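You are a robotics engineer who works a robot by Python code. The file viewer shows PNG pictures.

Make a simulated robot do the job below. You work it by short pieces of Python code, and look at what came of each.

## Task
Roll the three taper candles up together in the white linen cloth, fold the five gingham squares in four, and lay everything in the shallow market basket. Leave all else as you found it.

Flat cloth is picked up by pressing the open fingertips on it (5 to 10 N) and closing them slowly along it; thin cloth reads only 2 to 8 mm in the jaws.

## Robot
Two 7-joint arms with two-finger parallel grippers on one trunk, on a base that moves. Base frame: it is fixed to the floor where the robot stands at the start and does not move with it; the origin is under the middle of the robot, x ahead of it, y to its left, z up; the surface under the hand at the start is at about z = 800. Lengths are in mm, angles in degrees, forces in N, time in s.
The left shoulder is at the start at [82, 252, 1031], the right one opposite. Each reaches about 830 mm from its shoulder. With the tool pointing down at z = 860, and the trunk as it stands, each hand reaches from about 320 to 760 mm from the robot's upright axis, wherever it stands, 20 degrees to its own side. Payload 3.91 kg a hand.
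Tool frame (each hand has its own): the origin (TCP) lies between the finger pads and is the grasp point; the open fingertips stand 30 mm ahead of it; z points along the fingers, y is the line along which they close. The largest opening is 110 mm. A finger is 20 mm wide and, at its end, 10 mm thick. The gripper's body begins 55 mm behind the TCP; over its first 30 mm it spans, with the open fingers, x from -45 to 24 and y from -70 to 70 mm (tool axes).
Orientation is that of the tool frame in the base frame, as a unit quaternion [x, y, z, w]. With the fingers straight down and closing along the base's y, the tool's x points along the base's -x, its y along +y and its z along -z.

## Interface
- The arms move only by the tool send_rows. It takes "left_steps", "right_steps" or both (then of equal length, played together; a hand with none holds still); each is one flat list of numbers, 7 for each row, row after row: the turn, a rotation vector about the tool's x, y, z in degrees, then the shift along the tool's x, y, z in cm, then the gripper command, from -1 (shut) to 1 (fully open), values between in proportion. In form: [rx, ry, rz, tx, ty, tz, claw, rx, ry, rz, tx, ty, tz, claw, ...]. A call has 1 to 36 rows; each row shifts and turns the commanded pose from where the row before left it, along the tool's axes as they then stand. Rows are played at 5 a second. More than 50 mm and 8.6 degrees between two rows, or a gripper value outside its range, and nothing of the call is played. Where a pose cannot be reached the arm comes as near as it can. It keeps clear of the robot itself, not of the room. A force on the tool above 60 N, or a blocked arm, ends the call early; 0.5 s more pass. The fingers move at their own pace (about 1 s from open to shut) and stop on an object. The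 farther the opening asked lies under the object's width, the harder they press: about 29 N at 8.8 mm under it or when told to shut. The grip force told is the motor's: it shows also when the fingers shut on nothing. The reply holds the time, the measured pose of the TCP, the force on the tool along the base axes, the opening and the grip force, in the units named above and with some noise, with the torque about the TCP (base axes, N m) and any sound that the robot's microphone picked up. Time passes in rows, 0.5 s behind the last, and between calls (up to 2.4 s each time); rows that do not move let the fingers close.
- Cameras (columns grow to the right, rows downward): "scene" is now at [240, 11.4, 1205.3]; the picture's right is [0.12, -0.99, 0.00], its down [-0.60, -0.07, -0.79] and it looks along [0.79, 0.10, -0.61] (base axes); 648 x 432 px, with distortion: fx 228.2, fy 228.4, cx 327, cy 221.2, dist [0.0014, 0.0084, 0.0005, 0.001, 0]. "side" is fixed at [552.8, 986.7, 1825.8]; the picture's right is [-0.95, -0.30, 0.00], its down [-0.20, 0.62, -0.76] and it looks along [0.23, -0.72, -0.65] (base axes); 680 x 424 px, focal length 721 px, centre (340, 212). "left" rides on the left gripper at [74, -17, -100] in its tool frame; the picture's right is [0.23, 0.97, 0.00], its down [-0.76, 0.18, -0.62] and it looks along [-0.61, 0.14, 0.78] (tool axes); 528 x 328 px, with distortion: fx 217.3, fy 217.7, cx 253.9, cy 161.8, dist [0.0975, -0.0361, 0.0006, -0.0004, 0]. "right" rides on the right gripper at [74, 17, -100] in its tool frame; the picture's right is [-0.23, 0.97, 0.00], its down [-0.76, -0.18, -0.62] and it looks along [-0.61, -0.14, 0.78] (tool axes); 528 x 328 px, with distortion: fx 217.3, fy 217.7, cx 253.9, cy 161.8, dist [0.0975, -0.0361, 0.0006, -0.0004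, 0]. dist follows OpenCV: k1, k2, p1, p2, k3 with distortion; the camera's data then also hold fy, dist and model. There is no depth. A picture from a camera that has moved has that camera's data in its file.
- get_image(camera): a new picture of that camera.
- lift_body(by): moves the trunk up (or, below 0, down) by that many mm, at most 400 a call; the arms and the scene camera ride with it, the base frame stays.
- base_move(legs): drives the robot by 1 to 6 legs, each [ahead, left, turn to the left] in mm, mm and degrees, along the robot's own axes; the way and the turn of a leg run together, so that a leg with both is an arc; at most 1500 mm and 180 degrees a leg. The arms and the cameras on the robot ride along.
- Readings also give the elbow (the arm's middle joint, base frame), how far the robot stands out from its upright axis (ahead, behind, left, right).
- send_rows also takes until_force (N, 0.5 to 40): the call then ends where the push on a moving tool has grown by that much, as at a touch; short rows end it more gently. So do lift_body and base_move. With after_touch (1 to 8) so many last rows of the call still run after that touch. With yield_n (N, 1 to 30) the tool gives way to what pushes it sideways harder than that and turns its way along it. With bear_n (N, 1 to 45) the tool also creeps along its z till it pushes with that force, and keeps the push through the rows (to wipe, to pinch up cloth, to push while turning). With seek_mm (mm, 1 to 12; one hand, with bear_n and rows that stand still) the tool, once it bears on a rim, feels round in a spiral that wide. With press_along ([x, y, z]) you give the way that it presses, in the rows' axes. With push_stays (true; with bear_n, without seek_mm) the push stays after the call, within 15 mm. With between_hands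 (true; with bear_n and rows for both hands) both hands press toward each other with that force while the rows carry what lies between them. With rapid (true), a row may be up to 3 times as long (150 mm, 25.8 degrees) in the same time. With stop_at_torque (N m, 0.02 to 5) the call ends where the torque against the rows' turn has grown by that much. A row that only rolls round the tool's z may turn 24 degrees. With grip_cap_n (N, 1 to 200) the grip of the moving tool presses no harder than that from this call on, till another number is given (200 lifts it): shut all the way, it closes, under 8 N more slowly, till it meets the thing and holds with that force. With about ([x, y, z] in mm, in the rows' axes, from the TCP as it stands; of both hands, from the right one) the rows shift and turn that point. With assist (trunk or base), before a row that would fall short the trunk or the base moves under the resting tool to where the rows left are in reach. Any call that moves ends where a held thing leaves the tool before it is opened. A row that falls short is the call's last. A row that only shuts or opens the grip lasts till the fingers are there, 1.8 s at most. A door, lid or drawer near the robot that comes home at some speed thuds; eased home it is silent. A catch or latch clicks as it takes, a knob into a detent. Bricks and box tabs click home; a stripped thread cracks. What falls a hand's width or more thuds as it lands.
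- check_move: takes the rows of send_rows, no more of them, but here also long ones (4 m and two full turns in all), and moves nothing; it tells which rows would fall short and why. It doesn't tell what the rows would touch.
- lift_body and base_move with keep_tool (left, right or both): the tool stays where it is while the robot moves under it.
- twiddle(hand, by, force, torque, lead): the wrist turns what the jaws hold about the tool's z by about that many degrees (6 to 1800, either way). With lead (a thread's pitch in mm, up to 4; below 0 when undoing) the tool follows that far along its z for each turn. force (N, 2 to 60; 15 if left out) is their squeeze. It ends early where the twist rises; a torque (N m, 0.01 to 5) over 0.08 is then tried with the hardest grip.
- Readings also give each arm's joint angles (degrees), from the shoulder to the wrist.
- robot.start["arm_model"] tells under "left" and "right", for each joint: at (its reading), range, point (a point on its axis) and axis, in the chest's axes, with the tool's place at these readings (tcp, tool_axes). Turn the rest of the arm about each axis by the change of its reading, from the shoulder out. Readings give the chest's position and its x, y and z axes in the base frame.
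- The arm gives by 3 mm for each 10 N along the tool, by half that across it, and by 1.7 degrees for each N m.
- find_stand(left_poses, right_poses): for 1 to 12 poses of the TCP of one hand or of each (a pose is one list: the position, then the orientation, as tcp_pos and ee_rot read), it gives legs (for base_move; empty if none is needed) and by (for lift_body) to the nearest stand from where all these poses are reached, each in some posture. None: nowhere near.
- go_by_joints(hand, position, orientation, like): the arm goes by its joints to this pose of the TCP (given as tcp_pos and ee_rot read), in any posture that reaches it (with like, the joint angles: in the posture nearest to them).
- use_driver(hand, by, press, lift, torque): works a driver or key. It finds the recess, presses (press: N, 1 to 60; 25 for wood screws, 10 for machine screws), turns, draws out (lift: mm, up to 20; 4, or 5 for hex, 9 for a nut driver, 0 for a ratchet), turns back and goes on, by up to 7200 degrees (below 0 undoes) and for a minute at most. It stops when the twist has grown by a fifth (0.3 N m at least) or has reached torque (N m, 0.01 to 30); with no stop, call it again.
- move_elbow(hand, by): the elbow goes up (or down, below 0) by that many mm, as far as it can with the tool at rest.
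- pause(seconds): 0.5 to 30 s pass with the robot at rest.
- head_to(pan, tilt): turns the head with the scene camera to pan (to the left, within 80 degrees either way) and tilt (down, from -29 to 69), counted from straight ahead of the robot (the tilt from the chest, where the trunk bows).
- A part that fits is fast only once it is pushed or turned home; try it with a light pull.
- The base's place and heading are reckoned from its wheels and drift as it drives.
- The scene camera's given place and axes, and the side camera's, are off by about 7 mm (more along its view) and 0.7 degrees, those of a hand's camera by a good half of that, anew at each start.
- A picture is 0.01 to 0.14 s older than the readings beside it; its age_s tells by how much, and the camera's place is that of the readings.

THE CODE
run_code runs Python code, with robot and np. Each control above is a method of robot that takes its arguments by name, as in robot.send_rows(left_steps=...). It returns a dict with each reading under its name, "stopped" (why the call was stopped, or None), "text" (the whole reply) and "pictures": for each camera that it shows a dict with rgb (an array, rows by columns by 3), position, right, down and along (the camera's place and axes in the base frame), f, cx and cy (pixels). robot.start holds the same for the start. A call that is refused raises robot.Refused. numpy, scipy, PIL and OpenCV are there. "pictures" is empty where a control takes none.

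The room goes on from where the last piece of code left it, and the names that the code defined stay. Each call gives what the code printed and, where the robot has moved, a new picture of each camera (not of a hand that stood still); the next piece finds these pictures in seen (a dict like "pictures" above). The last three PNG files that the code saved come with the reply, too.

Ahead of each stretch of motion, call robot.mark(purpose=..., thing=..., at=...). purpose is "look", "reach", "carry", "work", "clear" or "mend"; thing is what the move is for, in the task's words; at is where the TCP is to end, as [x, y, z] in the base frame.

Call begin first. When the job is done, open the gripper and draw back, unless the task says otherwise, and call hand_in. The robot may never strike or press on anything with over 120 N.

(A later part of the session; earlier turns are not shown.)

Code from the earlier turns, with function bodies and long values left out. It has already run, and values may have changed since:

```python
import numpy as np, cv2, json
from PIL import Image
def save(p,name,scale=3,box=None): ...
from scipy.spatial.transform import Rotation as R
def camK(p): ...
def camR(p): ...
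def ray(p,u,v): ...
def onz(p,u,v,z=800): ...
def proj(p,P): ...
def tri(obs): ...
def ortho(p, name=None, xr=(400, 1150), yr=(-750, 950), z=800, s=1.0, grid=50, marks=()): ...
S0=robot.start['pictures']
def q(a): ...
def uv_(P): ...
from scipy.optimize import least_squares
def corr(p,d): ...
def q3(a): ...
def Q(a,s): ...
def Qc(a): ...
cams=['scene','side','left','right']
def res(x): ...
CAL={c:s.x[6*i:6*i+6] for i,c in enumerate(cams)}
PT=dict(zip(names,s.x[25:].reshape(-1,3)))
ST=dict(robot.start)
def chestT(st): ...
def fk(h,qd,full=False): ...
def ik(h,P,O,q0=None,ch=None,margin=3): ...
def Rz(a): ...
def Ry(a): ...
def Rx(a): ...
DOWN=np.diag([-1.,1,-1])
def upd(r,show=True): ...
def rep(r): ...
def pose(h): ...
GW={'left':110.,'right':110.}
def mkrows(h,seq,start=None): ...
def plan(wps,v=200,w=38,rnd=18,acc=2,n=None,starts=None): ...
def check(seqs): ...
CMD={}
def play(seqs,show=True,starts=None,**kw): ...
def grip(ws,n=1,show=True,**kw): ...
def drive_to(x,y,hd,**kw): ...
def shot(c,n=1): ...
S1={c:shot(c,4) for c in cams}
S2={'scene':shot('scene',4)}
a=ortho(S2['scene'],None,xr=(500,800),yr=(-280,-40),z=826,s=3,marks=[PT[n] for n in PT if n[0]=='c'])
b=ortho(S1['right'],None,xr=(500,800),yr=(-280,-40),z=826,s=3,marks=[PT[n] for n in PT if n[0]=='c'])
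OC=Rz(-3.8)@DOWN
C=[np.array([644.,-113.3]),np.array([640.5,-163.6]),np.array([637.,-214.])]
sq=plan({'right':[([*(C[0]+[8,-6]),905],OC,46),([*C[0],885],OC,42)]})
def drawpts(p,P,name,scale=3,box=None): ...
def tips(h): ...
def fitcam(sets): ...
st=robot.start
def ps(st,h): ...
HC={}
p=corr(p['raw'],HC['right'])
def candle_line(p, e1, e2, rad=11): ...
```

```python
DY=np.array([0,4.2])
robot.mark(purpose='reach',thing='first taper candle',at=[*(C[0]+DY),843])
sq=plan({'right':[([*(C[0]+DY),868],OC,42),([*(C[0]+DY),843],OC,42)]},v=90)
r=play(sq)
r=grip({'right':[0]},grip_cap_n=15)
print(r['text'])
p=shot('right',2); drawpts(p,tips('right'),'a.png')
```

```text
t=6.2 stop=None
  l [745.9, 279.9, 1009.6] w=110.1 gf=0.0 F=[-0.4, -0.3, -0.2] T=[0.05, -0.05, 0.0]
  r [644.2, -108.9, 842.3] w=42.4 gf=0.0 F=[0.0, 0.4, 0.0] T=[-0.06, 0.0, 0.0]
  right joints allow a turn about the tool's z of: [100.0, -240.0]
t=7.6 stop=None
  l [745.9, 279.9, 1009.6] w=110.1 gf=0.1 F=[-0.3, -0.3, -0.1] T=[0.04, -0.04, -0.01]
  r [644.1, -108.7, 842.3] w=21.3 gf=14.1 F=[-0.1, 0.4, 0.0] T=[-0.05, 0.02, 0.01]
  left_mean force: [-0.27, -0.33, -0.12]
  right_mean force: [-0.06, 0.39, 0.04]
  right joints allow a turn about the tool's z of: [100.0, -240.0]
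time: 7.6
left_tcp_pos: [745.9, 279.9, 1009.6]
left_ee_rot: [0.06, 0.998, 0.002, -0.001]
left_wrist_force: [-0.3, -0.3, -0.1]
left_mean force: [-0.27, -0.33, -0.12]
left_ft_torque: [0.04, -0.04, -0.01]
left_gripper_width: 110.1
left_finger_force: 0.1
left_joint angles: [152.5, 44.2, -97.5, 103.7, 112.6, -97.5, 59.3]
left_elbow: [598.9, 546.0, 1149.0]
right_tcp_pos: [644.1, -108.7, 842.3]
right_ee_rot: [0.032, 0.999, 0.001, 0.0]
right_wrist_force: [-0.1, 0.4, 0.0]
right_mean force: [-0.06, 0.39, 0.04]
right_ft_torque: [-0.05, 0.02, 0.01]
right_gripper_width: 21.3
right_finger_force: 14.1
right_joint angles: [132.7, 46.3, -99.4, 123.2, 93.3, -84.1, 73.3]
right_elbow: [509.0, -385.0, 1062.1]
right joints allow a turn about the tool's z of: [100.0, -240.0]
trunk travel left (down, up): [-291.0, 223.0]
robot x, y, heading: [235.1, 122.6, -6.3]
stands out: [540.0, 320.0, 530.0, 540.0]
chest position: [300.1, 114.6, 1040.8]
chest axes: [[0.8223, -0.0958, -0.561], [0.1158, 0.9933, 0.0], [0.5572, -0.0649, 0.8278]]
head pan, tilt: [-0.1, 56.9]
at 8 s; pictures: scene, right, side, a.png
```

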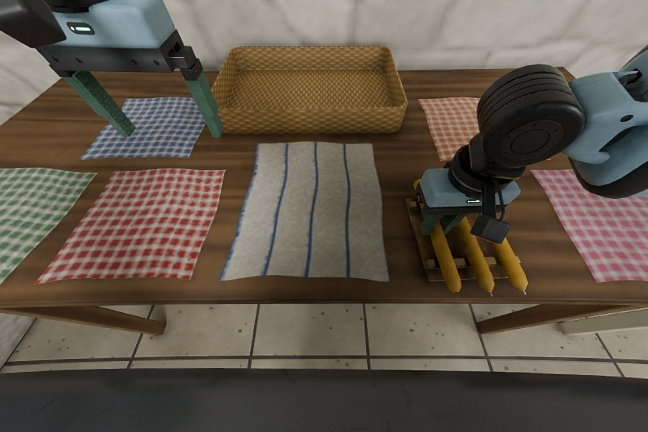

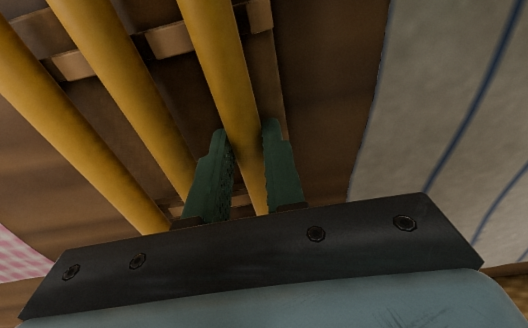

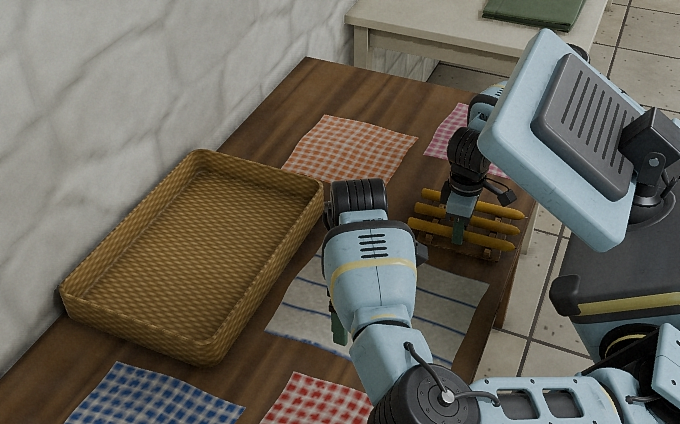

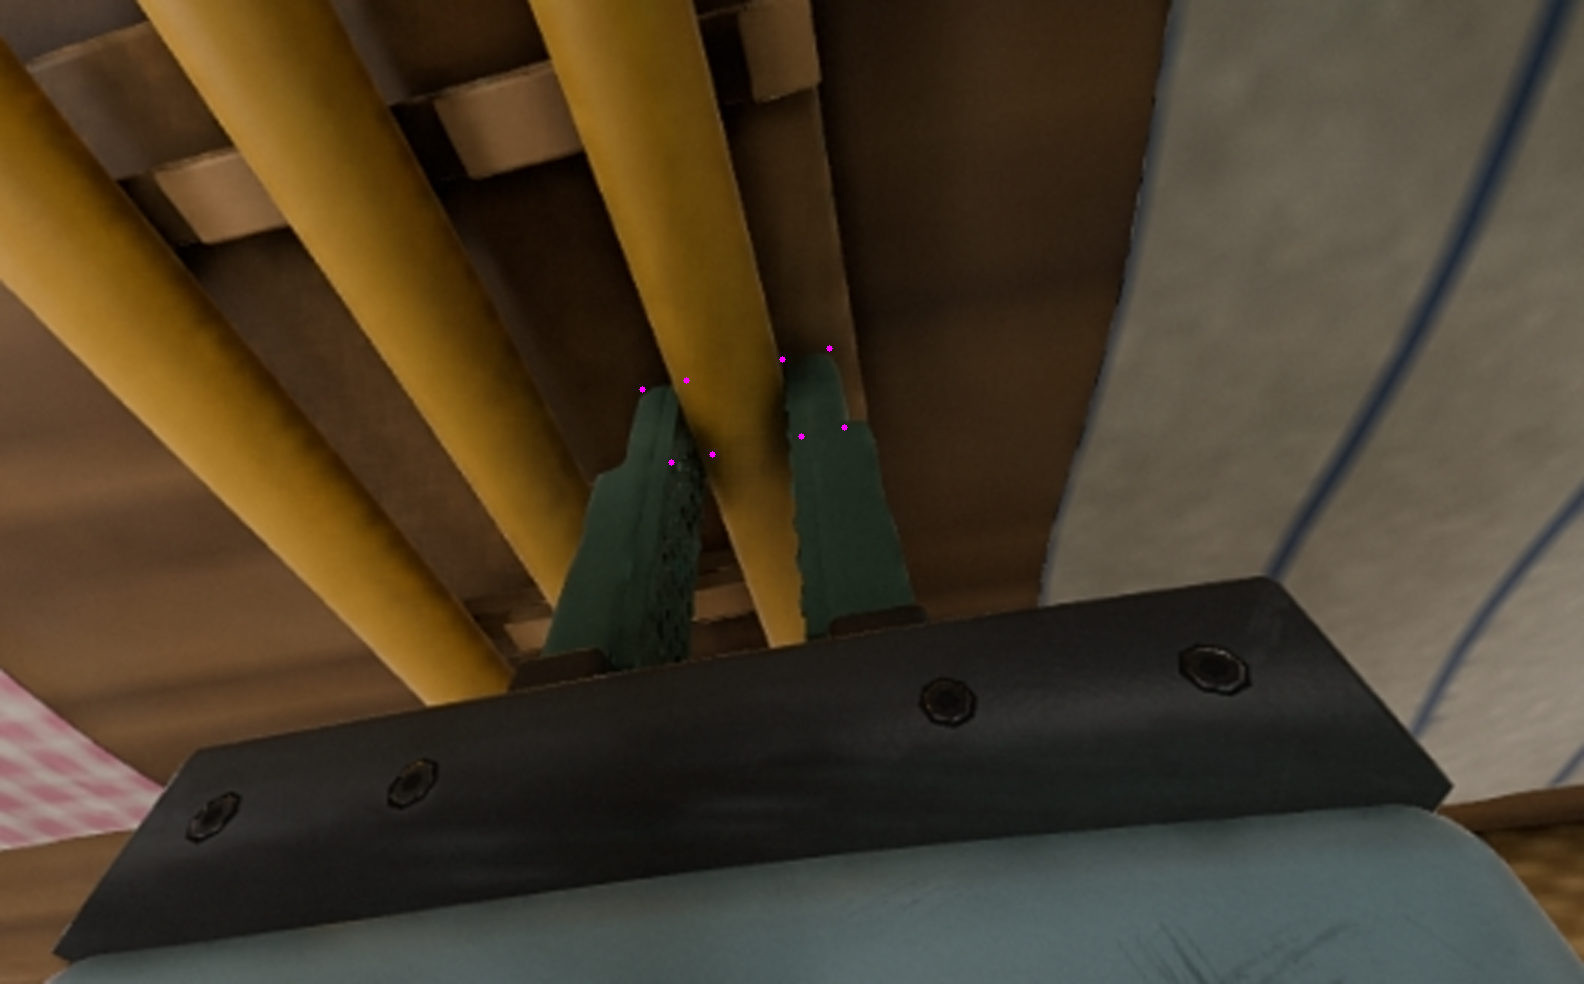

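```python
HL=-7.2; EU=Rz(HL)[:,0]; EV=Rz(HL)[:,1]
LN=np.array([582.4,123.9,0])
def L(d,v,z): return LN+EU*d+EV*v+np.array([0,0,z])
OR=Rz(HL+90)@DOWN; OL=Rz(HL-90)@DOWN
def Oi(A,B,t): return A@R.from_rotvec(R.from_matrix(A.T@B).as_rotvec()*t).as_matrix()
def carry_candle(d,zend):
    P0,O0=pose('right'); T=L(d,3,zend); up=P0+[0,0,42]
    wp=[(P0+[0,0,22],O0,0),(up+0.04*(T-P0)*[1,1,0],Oi(O0,OR,.06),0),(np.r_[(P0+0.96*(T-P0))[:2],868],Oi(O0,OR,.96),0),(T,OR,0)]
    return plan({'right':wp},v=[110,130,200,90],w=40)
robot.mark(purpose='carry',thing='first taper candle',at=list(L(181,3,832)))
sq=carry_candle(181,842); print(len(sq['right']),check(sq))
r=play(sq)
P,O=pose('right')
r=play({'right':[(P-[0,0,3*(i+1)],O,0) for i in range(7)]},until_force=2.5)
```

```text
15 every row is in reach
t=11.1 stop=None
  l [746.0, 279.9, 1009.6] w=110.1 gf=0.1 F=[-0.1, -0.3, -0.2] T=[0.04, 0.0, -0.01]
  r [763.2, 103.7, 841.1] w=21.3 gf=13.7 F=[0.1, 0.2, -0.4] T=[-0.04, 0.02, 0.0]
  right joints allow a turn about the tool's z of: [190.0, -150.0]
t=12.8 stop=stopped in row 6 (right hand): the force on the tool changed by as much as was asked; the commanded pose now lies on the row's line, as far along as the tool got
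  l [745.9, 279.9, 1009.6] w=110.1 gf=0.0 F=[-0.1, -0.4, -0.2] T=[0.06, 0.0, -0.01]
  r [763.3, 103.8, 828.5] w=21.3 gf=14.3 F=[0.0, 0.1, 0.0] T=[-0.01, -0.02, 0.0]
  right joints allow a turn about the tool's z of: [190.0, -150.0]
  stopped in row 6 (right hand): the force on the tool changed by as much as was asked; the commanded pose now lies on the row's line, as far along as the tool got
at 13 s; pictures: scene, right, side
```

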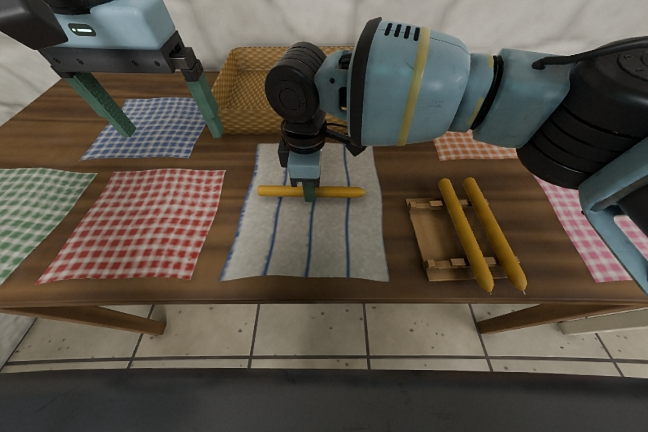

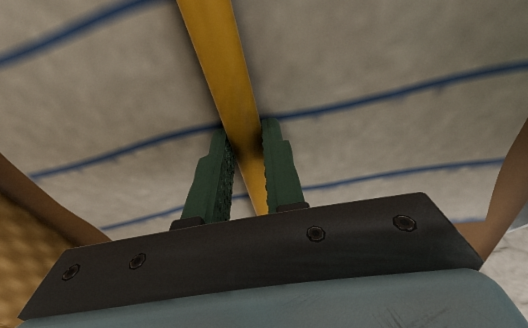

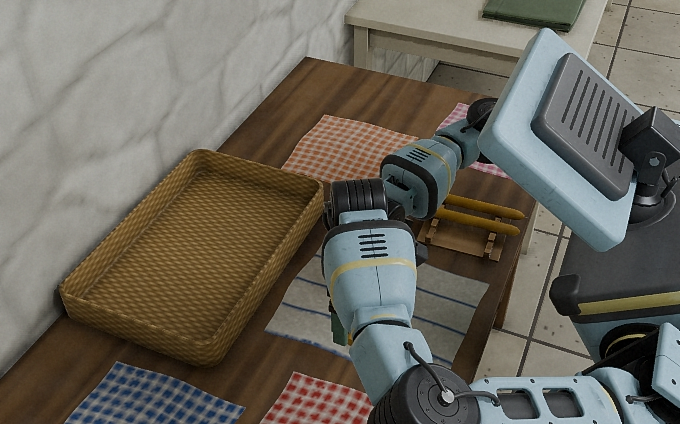

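```python
def to_candle(i):
    P0,O0=pose('right'); T=np.r_[C[i]+DY,843]
    wp=[(P0+[0,0,24],O0,GW['right']),(np.r_[(P0+0.05*(T-P0))[:2],872],Oi(O0,OC,.05),32),(np.r_[(P0+0.95*(T-P0))[:2],890],Oi(O0,OC,.95),42),(np.r_[T[:2],872],OC,42),(T,OC,42)]
    return plan({'right':wp},v=[120,150,220,130,90],w=40)
robot.mark(purpose='clear',thing='first taper candle',at=list(pose('right')[0]))
grip({'right':[30,30]},show=False)
robot.mark(purpose='reach',thing='second taper candle',at=[*(C[1]+DY),843])
sq=to_candle(1); print(len(sq['right']),check(sq))
r=play(sq)
p=shot('right',2); drawpts(p,tips('right'),'a.png')
ortho(shot('scene',2),'b.png',xr=(520,980),yr=(-280,320),z=814,s=2)
```

```text
16 every row is in reach
t=17.2 stop=None
  l [745.9, 279.9, 1009.8] w=110.1 gf=0.1 F=[-0.1, -0.3, -0.2] T=[0.04, -0.01, 0.0]
  r [639.3, -159.3, 842.9] w=42.2 gf=0.1 F=[-0.3, 0.3, -0.1] T=[-0.05, -0.05, 0.0]
  right joints allow a turn about the tool's z of: [100.0, -230.0]
at 17 s; pictures: scene, right, side, a.png, b.png
```

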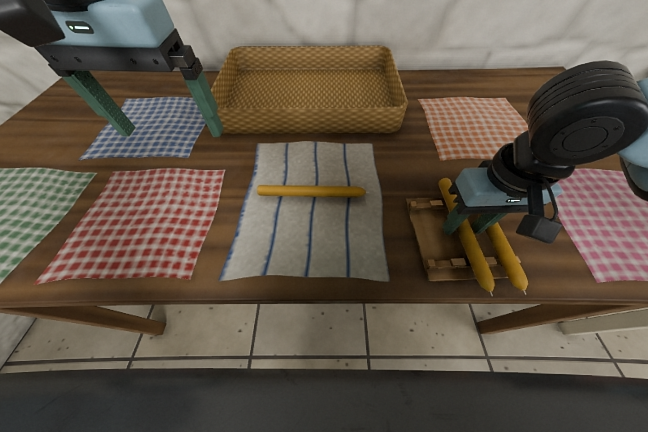

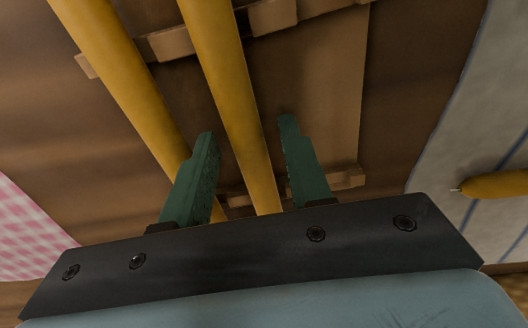

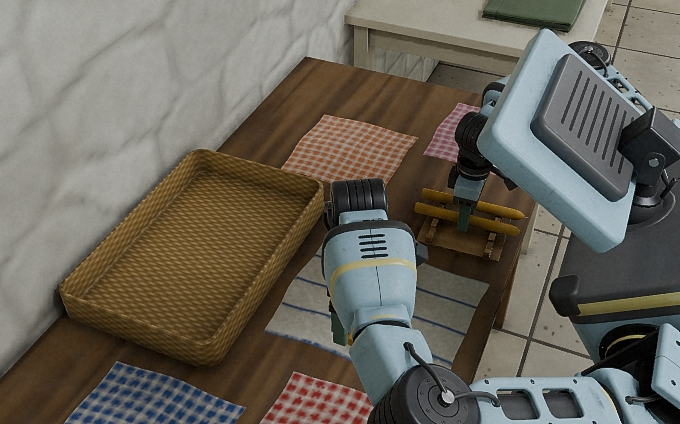

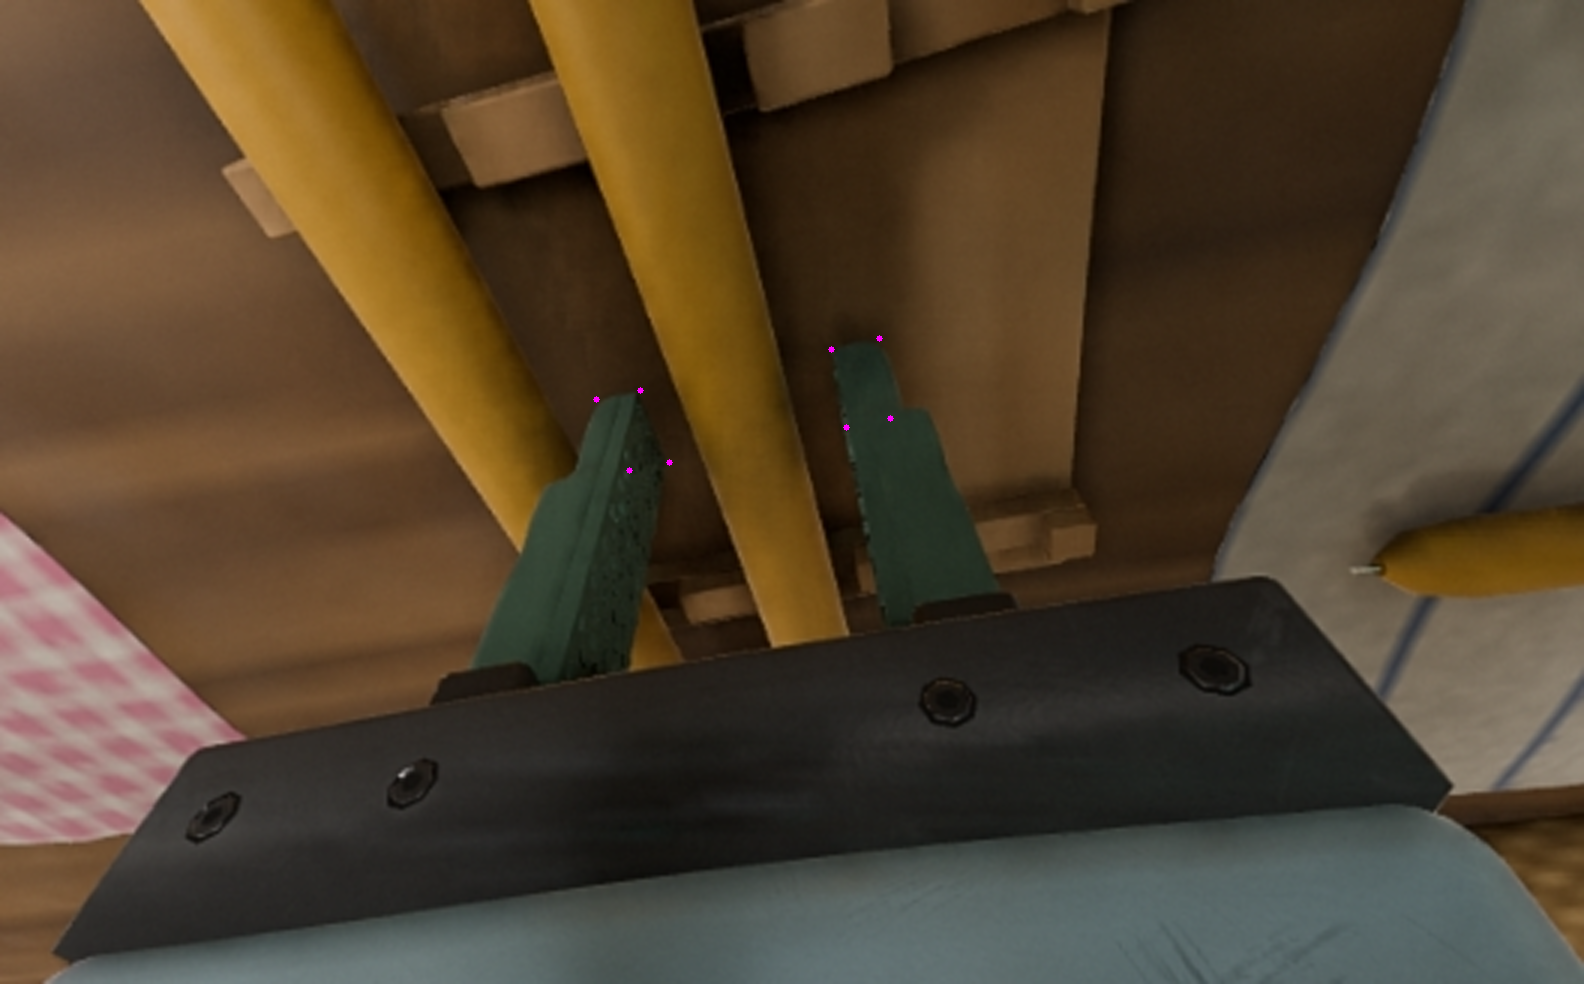

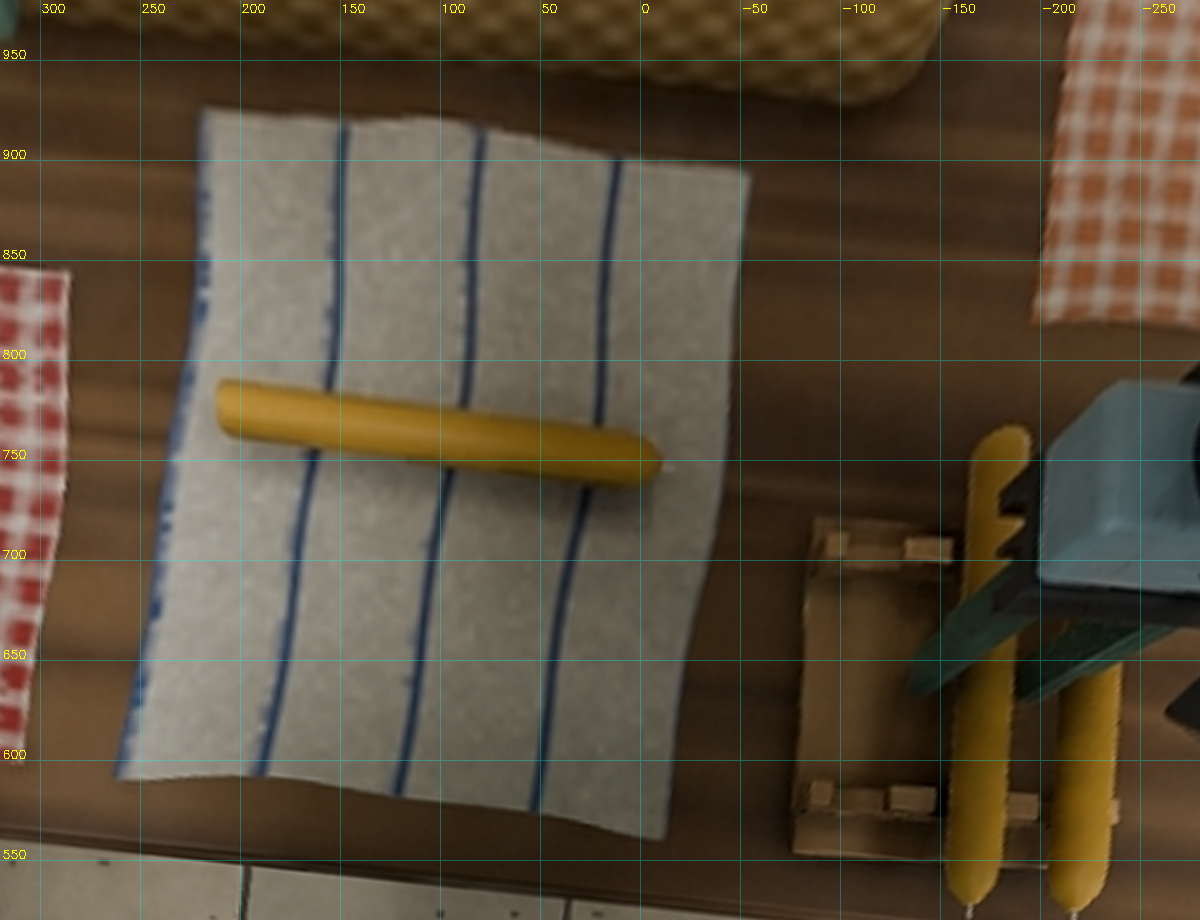

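```python
P,O=pose('right')
for px in [(925,410),(903,408),(882,343),(985,590)]:
    o,d=ray(p,*Q(px,3)); o=O.T@(o-P); d=O.T@d; X=o+d*(10-o[0])/d[0]; print(px,(X-[0,21.1,0]).round(1))
grip({'right':[0]},grip_cap_n=15)
robot.mark(purpose='carry',thing='second taper candle',at=list(L(145,2,829)))
sq=carry_candle(145,836); r=play(sq)
P,O=pose('right')
r=play({'right':[(P-[0,0,3*(i+1)],O,0) for i in range(4)]},until_force=2.5)
```

```text
(925, 410) [10.  13.6  0.7]
(903, 408) [10.  10.2  2.6]
(882, 343) [10.  10.2 27.5]
(985, 590) [ 10.   12.6 -40.1]
t=18.6 stop=None
  l [745.9, 279.9, 1009.6] w=110.1 gf=0.0 F=[-0.1, -0.3, -0.2] T=[0.04, -0.01, -0.01]
  r [639.4, -159.2, 843.1] w=21.3 gf=13.7 F=[-0.3, 0.2, -0.1] T=[-0.05, -0.05, 0.0]
  left_mean force: [-0.14, -0.34, -0.3]
  right_mean force: [-0.25, 0.29, -0.11]
  right joints allow a turn about the tool's z of: [100.0, -230.0]
t=22.0 stop=None
  l [746.0, 279.9, 1009.6] w=110.1 gf=0.0 F=[-0.1, -0.2, -0.3] T=[0.03, -0.01, 0.0]
  r [726.5, 108.6, 834.0] w=21.3 gf=13.5 F=[-0.1, 0.3, -0.6] T=[-0.04, -0.01, 0.0]
  right joints allow a turn about the tool's z of: [180.0, -160.0]
t=23.3 stop=stopped in row 4 (right hand): the force on the tool changed by as much as was asked; the commanded pose now lies on the row's line, as far along as the tool got
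  l [745.9, 279.9, 1009.6] w=110.1 gf=0.1 F=[-0.4, -0.1, -0.4] T=[0.02, -0.05, 0.0]
  r [726.5, 109.0, 829.0] w=21.3 gf=14.6 F=[0.2, 0.0, 0.2] T=[0.03, 0.01, -0.01]
  right joints allow a turn about the tool's z of: [180.0, -160.0]
  stopped in row 4 (right hand): the force on the tool changed by as much as was asked; the commanded pose now lies on the row's line, as far along as the tool got
at 23 s; pictures: scene, right, side
```

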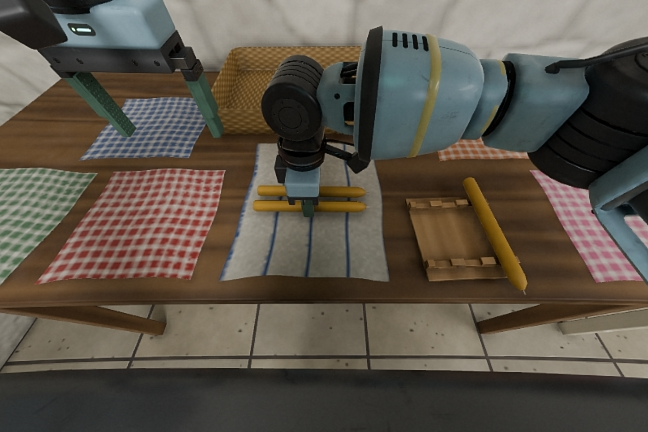

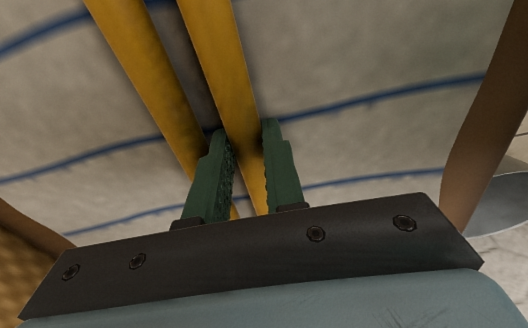

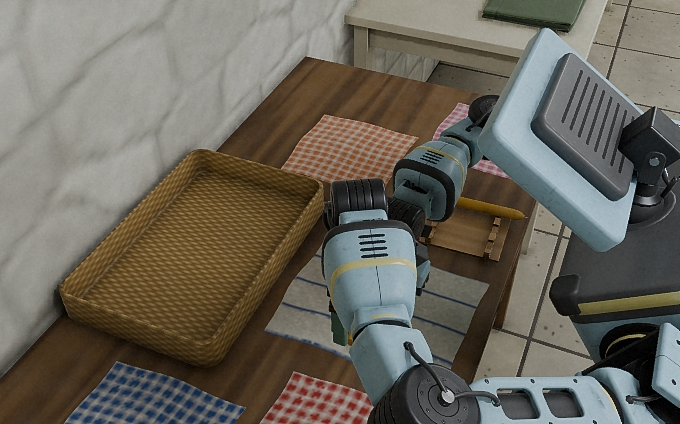

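```python
pb=shot('right',2)
robot.mark(purpose='clear',thing='second taper candle',at=list(pose('right')[0]))
grip({'right':[28,28]},show=False)
robot.mark(purpose='reach',thing='third taper candle',at=[*(C[2]+DY),843])
sq=to_candle(2); r=play(sq)
grip({'right':[0]},grip_cap_n=15)
if 19<ST['right_gripper_width']<24:
    robot.mark(purpose='carry',thing='third taper candle',at=list(L(110,2,829)))
    sq=carry_candle(110,836); r=play(sq)
    P,O=pose('right')
    r=play({'right':[(P-[0,0,3*(i+1)],O,0) for i in range(4)]},until_force=2.5)
p=shot('right',2); save(p,'a.png',3)
ortho(shot('scene',2),'b.png',xr=(520,980),yr=(-280,320),z=814,s=2)
```

```text
t=27.4 stop=None
  l [745.8, 279.9, 1009.8] w=110.1 gf=0.0 F=[-0.1, -0.4, -0.2] T=[0.07, -0.01, 0.0]
  r [637.8, -210.1, 843.9] w=41.3 gf=0.1 F=[-0.2, 0.3, 0.3] T=[-0.05, -0.02, -0.01]
  right joints allow a turn about the tool's z of: [110.0, -230.0]
t=28.8 stop=None
  l [745.9, 279.9, 1009.6] w=110.1 gf=0.1 F=[0.1, -0.4, -0.3] T=[0.05, 0.01, -0.01]
  r [637.8, -210.0, 843.8] w=21.3 gf=13.2 F=[-0.1, 0.1, 0.3] T=[-0.04, -0.02, 0.0]
  left_mean force: [-0.06, -0.32, -0.27]
  right_mean force: [-0.12, 0.2, 0.28]
  right joints allow a turn about the tool's z of: [110.0, -230.0]
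t=32.2 stop=None
  l [746.0, 279.9, 1009.6] w=110.1 gf=0.0 F=[-0.4, -0.2, -0.2] T=[0.03, -0.05, 0.0]
  r [692.0, 113.4, 836.9] w=21.3 gf=13.6 F=[0.0, 0.3, -0.6] T=[-0.03, 0.0, -0.01]
  right joints allow a turn about the tool's z of: [170.0, -170.0]
t=33.6 stop=stopped in row 4 (right hand): the force on the tool changed by as much as was asked; the commanded pose now lies on the row's line, as far along as the tool got
  l [745.9, 279.9, 1009.6] w=110.1 gf=0.0 F=[-0.3, -0.2, -0.3] T=[0.03, -0.04, 0.0]
  r [692.3, 113.8, 829.8] w=21.3 gf=13.8 F=[-0.1, 0.1, 0.6] T=[-0.02, -0.02, 0.0]
  right joints allow a turn about the tool's z of: [170.0, -170.0]
  stopped in row 4 (right hand): the force on the tool changed by as much as was asked; the commanded pose now lies on the row's line, as far along as the tool got
at 34 s; pictures: scene, right, side, a.png, b.png
```

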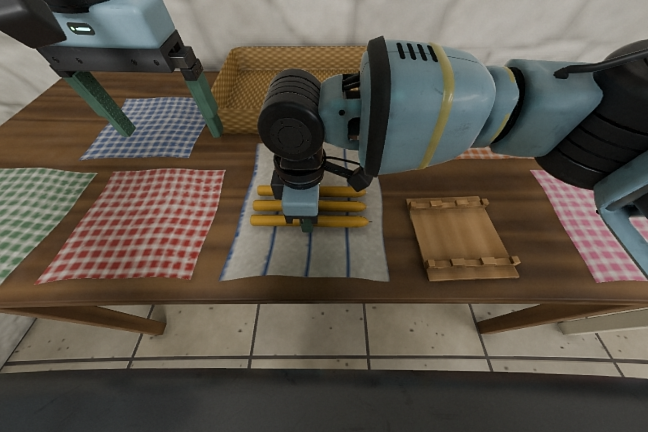

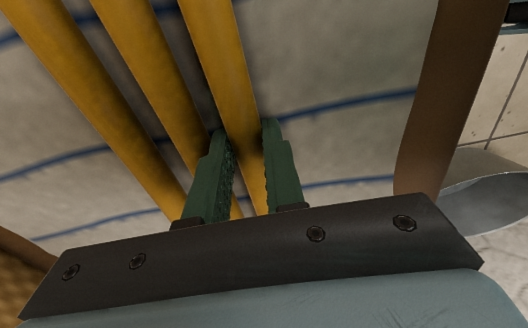

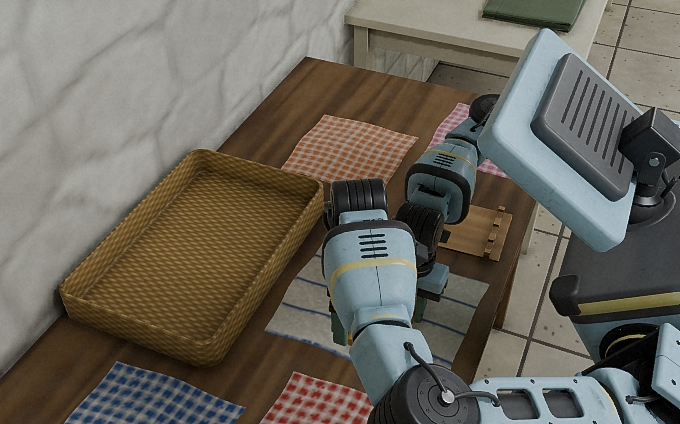

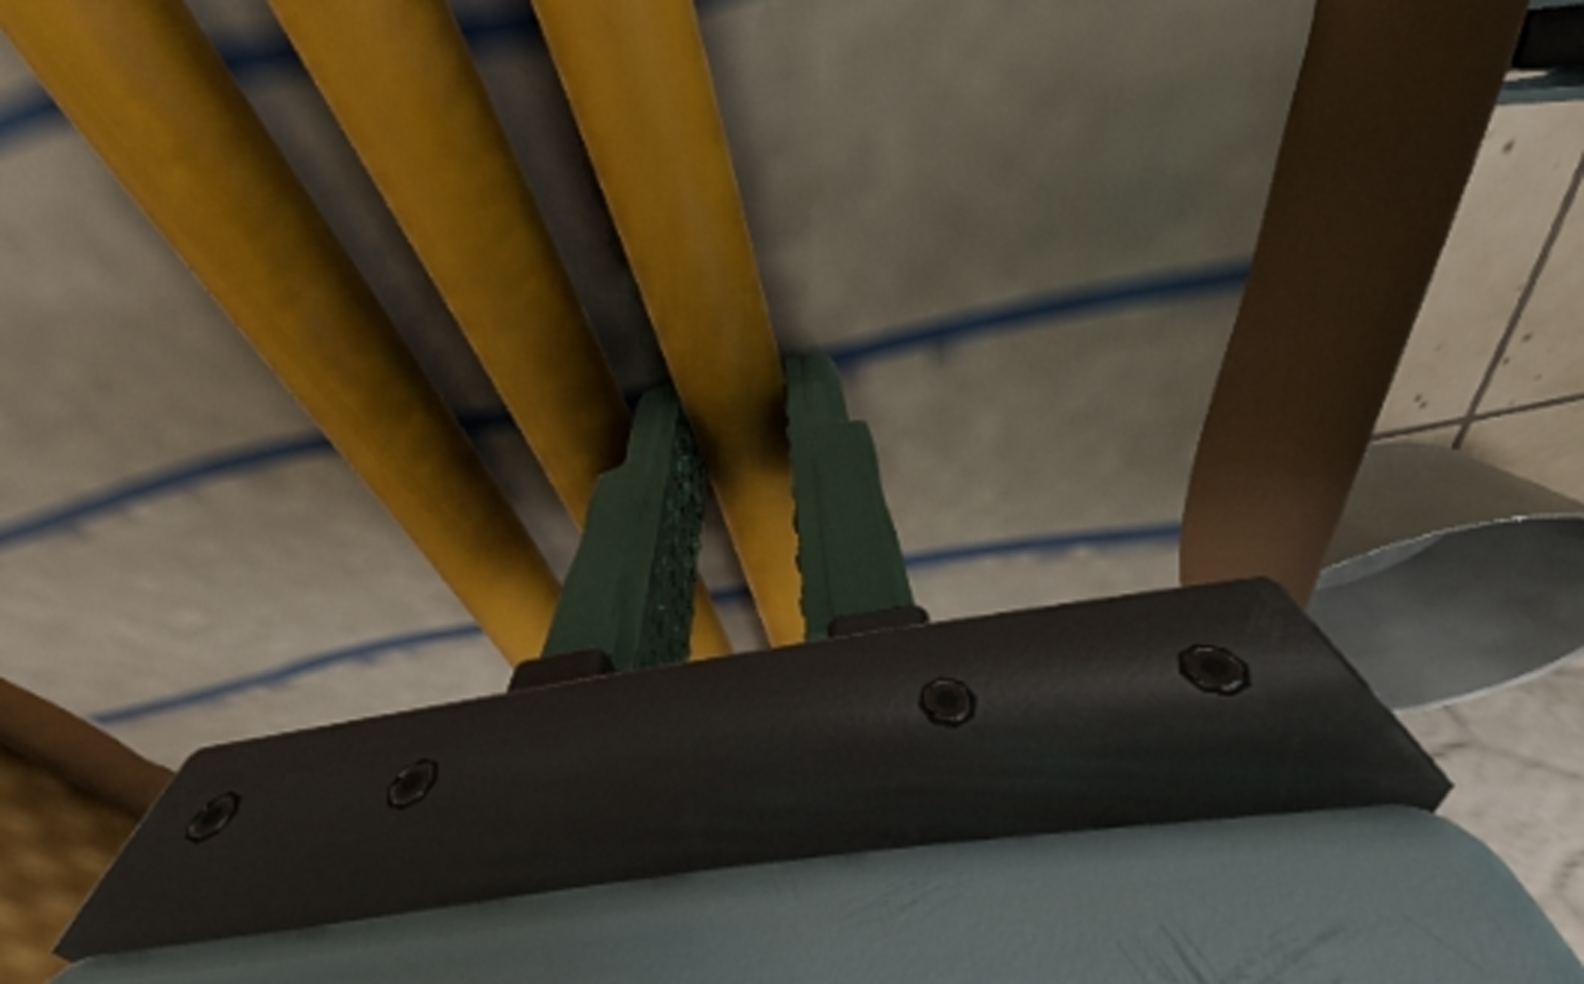

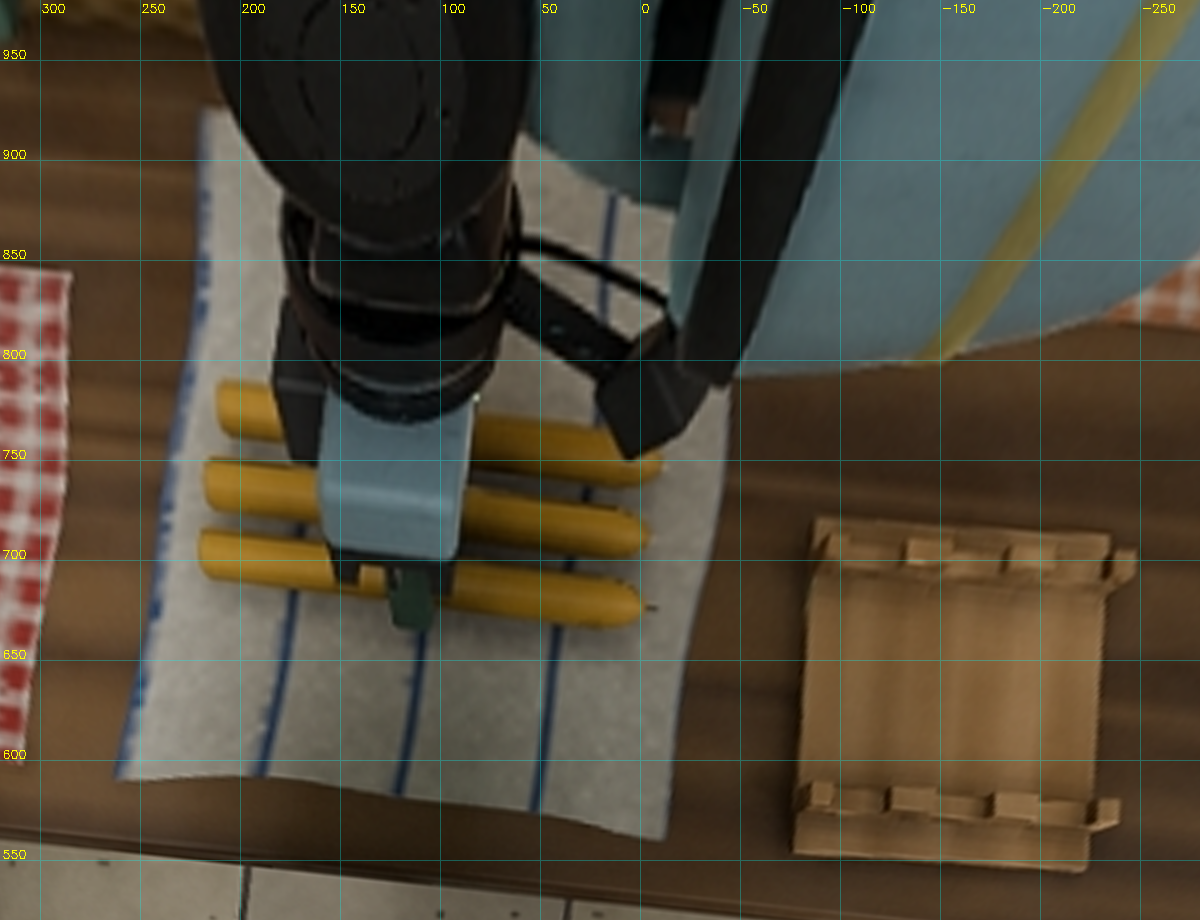

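```python
pb2=p
robot.mark(purpose='clear',thing='third taper candle',at=list(pose('right')[0]))
grip({'right':[28,28]},show=False)
P0,O0=pose('right'); T=L(145.5,2,832)
robot.mark(purpose='reach',thing='three taper candles',at=list(T))
sq=plan({'right':[(P0+[0,0,24],OR,28),(L(116,2,862),OR,60),(L(143,2,864),OR,110),(L(145.5,2,856),OR,110),(T,OR,110)]},v=[120,60,50,50,80])
r=play(sq)
p=shot('right',2); save(p,'a.png',2)
robot.mark(purpose='work',thing='three taper candles',at=list(T))
r=grip({'right':[100,94,88,82,77,72,68,66,66]})
p=shot('right',2); save(p,'b.png',2)
```

```text
t=36.3 stop=None
  l [745.9, 279.9, 1009.6] w=110.1 gf=0.1 F=[-0.2, -0.2, -0.1] T=[0.03, -0.02, 0.0]
  r [727.0, 107.3, 832.2] w=109.0 gf=0.0 F=[-0.2, 0.2, 0.1] T=[-0.04, -0.02, -0.01]
  right joints allow a turn about the tool's z of: [180.0, -160.0]
t=38.4 stop=None
  l [746.0, 279.9, 1009.6] w=110.1 gf=0.1 F=[-0.2, 0.0, -0.3] T=[0.01, -0.02, -0.01]
  r [727.1, 107.2, 832.1] w=65.8 gf=0.4 F=[0.0, 0.3, -0.1] T=[-0.05, -0.02, -0.01]
  left_mean force: [-0.17, -0.2, -0.21]
  right_mean force: [-0.08, 0.27, 0.04]
  right joints allow a turn about the tool's z of: [180.0, -160.0]
at 38 s; pictures: scene, right, side, a.png, b.png
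```

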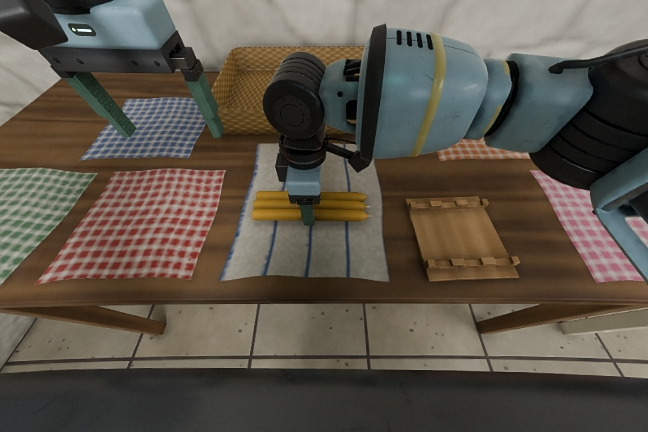

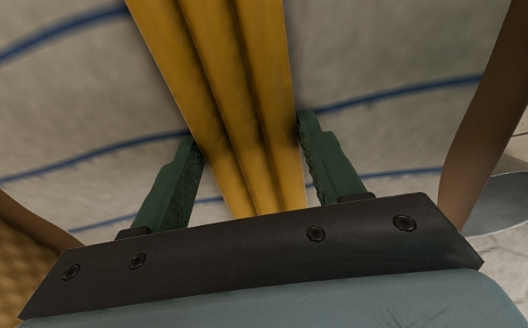

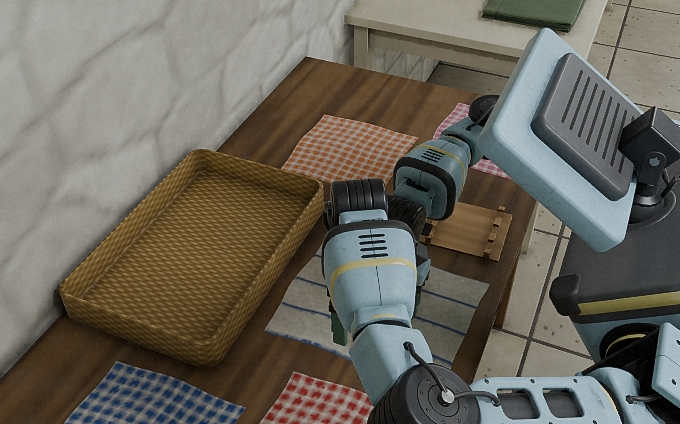

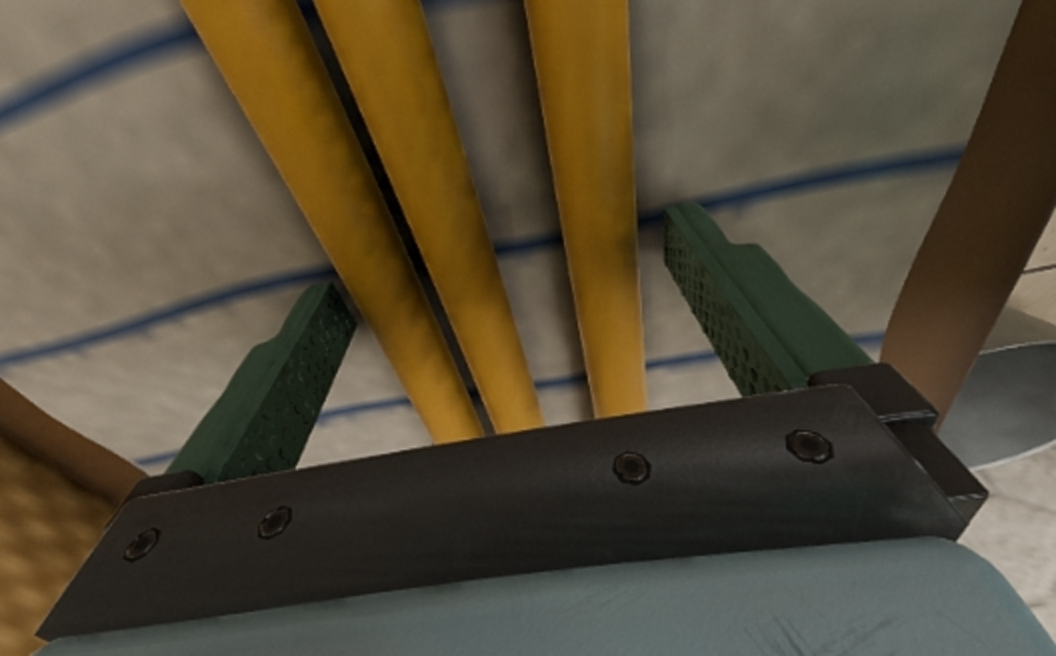

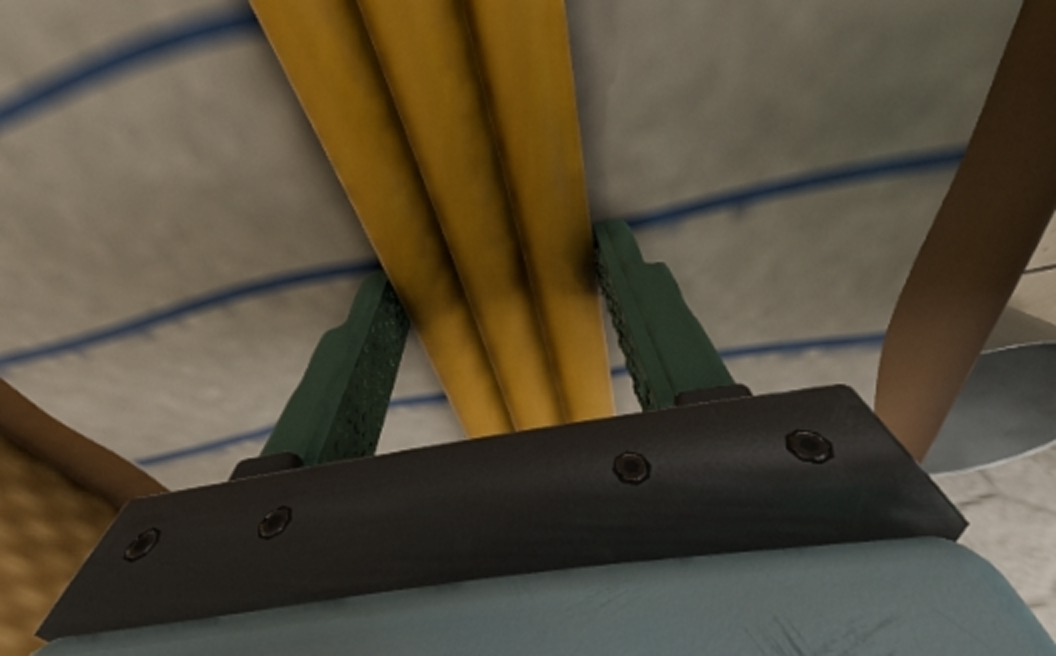

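```python
robot.mark(purpose='clear',thing='three taper candles',at=list(L(145.5,2,865)))
grip({'right':[76]},show=False)
P0,O0=pose('right'); Pl,Ol=pose('left')
TR=L(28,-82,846); TL=L(28,88,846)
robot.mark(purpose='reach',thing='near edge of the white linen cloth',at=list(TR))
wp={'right':[(P0+[0,0,30],OR,76),(L(110,-25,872),OR,60),(L(34,-80,866),OR,38),(TR,OR,36)],
    'left':[(Pl+(TL-Pl)*[.12,.05,.08],Oi(Ol,OL,.13),100),(Pl+(TL-Pl)*[.45,.3,.35],Oi(Ol,OL,.45),75),(L(34,92,870),Oi(Ol,OL,.94),38),(TL,OL,36)]}
sq=plan(wp,v=[120,200,200,100],w=40); print(len(sq['left']),check(sq))
```

```text
14 every row is in reach
at 39 s; pictures: scene, right, side
```

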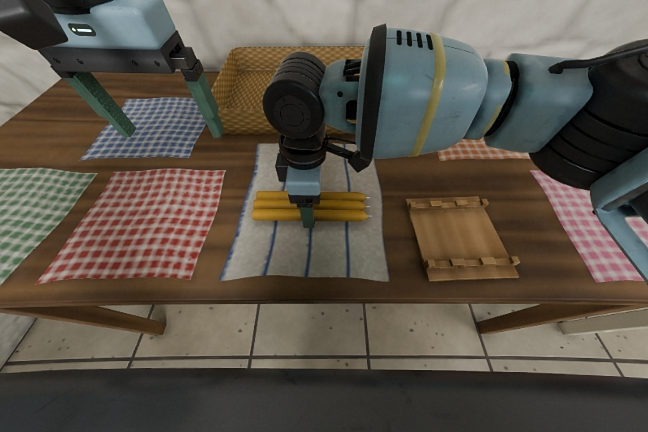

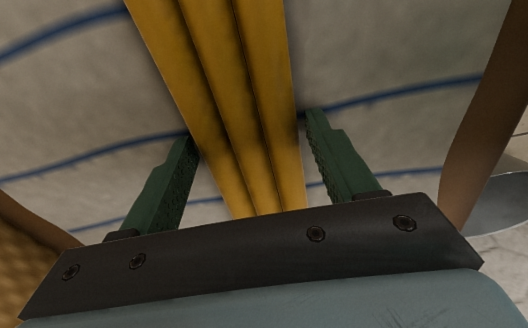

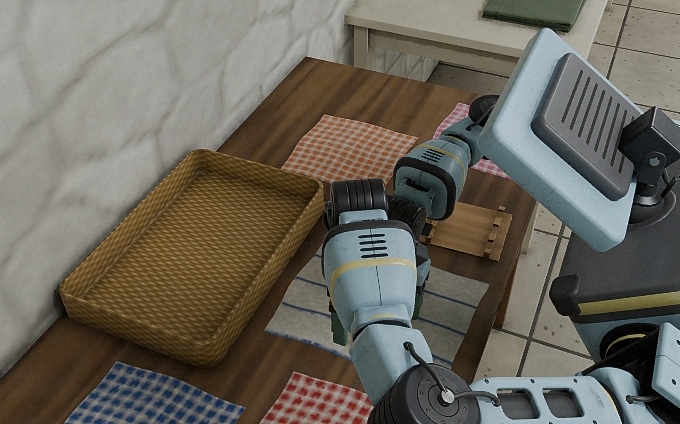

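```python
r=play(sq)
def handview(name,z=798,half=90,s=4,hs=('left','right'),grid=10):
    ims=[]
    for h in hs:
        p=shot(h,2); P,O=pose(h)
        # top view in the frame of heading HV, centred under the TCP
        ims.append(orthoF(p,P+O[:,2]*30,HV,z if np.isscalar(z) else z[h],half,s,grid,marks=tips(h)))
    Image.fromarray(np.hstack(ims)).save(name)
def orthoF(p,c,hd,z,half=90,s=4,grid=10,marks=(),lab=2):
    hu,hv=(half,half) if np.isscalar(half) else half
    H=int(2*hu*s);W=int(2*hv*s); eu=Rz(hd)[:,0]; ev=Rz(hd)[:,1]; c=np.array([c[0],c[1],z])
    U,V=np.meshgrid(hu-(np.arange(H)+.5)/s,hv-(np.arange(W)+.5)/s,indexing='ij')
    X=c+U[...,None]*eu+V[...,None]*ev
    uv=proj(p,X.reshape(-1,3)).reshape(H,W,2).astype(np.float32)
    im=cv2.remap(np.ascontiguousarray(p['rgb']),uv[...,0],uv[...,1],cv2.INTER_CUBIC)
    im=np.clip(im*1.25,0,255).astype(np.uint8)
    if grid:
        ov=im.copy()
        for k in range(-100,101):
            a=k*grid
            if abs(a)<hu: cv2.line(ov,(0,int((hu-a)*s)),(W,int((hu-a)*s)),(0,255,255),1)
            if abs(a)<hv: cv2.line(ov,(int((hv-a)*s),0),(int((hv-a)*s),H),(0,255,255),1)
        im=cv2.addWeighted(ov,.22,im,.78,0)
        for k in range(-100,101,lab):
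            a=k*grid
            if abs(a)<hu: cv2.putText(im,str(a),(2,int((hu-a)*s)-2),0,.42,(255,255,0),1)
            if abs(a)<hv: cv2.putText(im,str(a),(int((hv-a)*s)+1,12),0,.42,(255,255,0),1)
    for m in marks:
        d=np.array([m[0],m[1],z])-c; cv2.circle(im,(int((hv-d@ev)*s),int((hu-d@eu)*s)),3,(255,0,255),-1)
    return im
HV=HL
handview('a.png',half=100)
drawpts(shot('scene',2),tips('right')+tips('left'),'b.png',2.5)
```

```text
t=42.3 stop=None
  l [621.6, 207.2, 845.7] w=36.2 gf=0.1 F=[-0.2, -0.3, -0.2] T=[0.03, -0.02, 0.0]
  r [600.1, 38.1, 845.8] w=35.8 gf=0.0 F=[0.1, 0.3, 0.0] T=[-0.04, 0.02, 0.0]
  left joints allow a turn about the tool's z of: [170.0, -170.0]
  right joints allow a turn about the tool's z of: [160.0, -180.0]
at 42 s; pictures: scene, right, left, side, a.png, b.png
```

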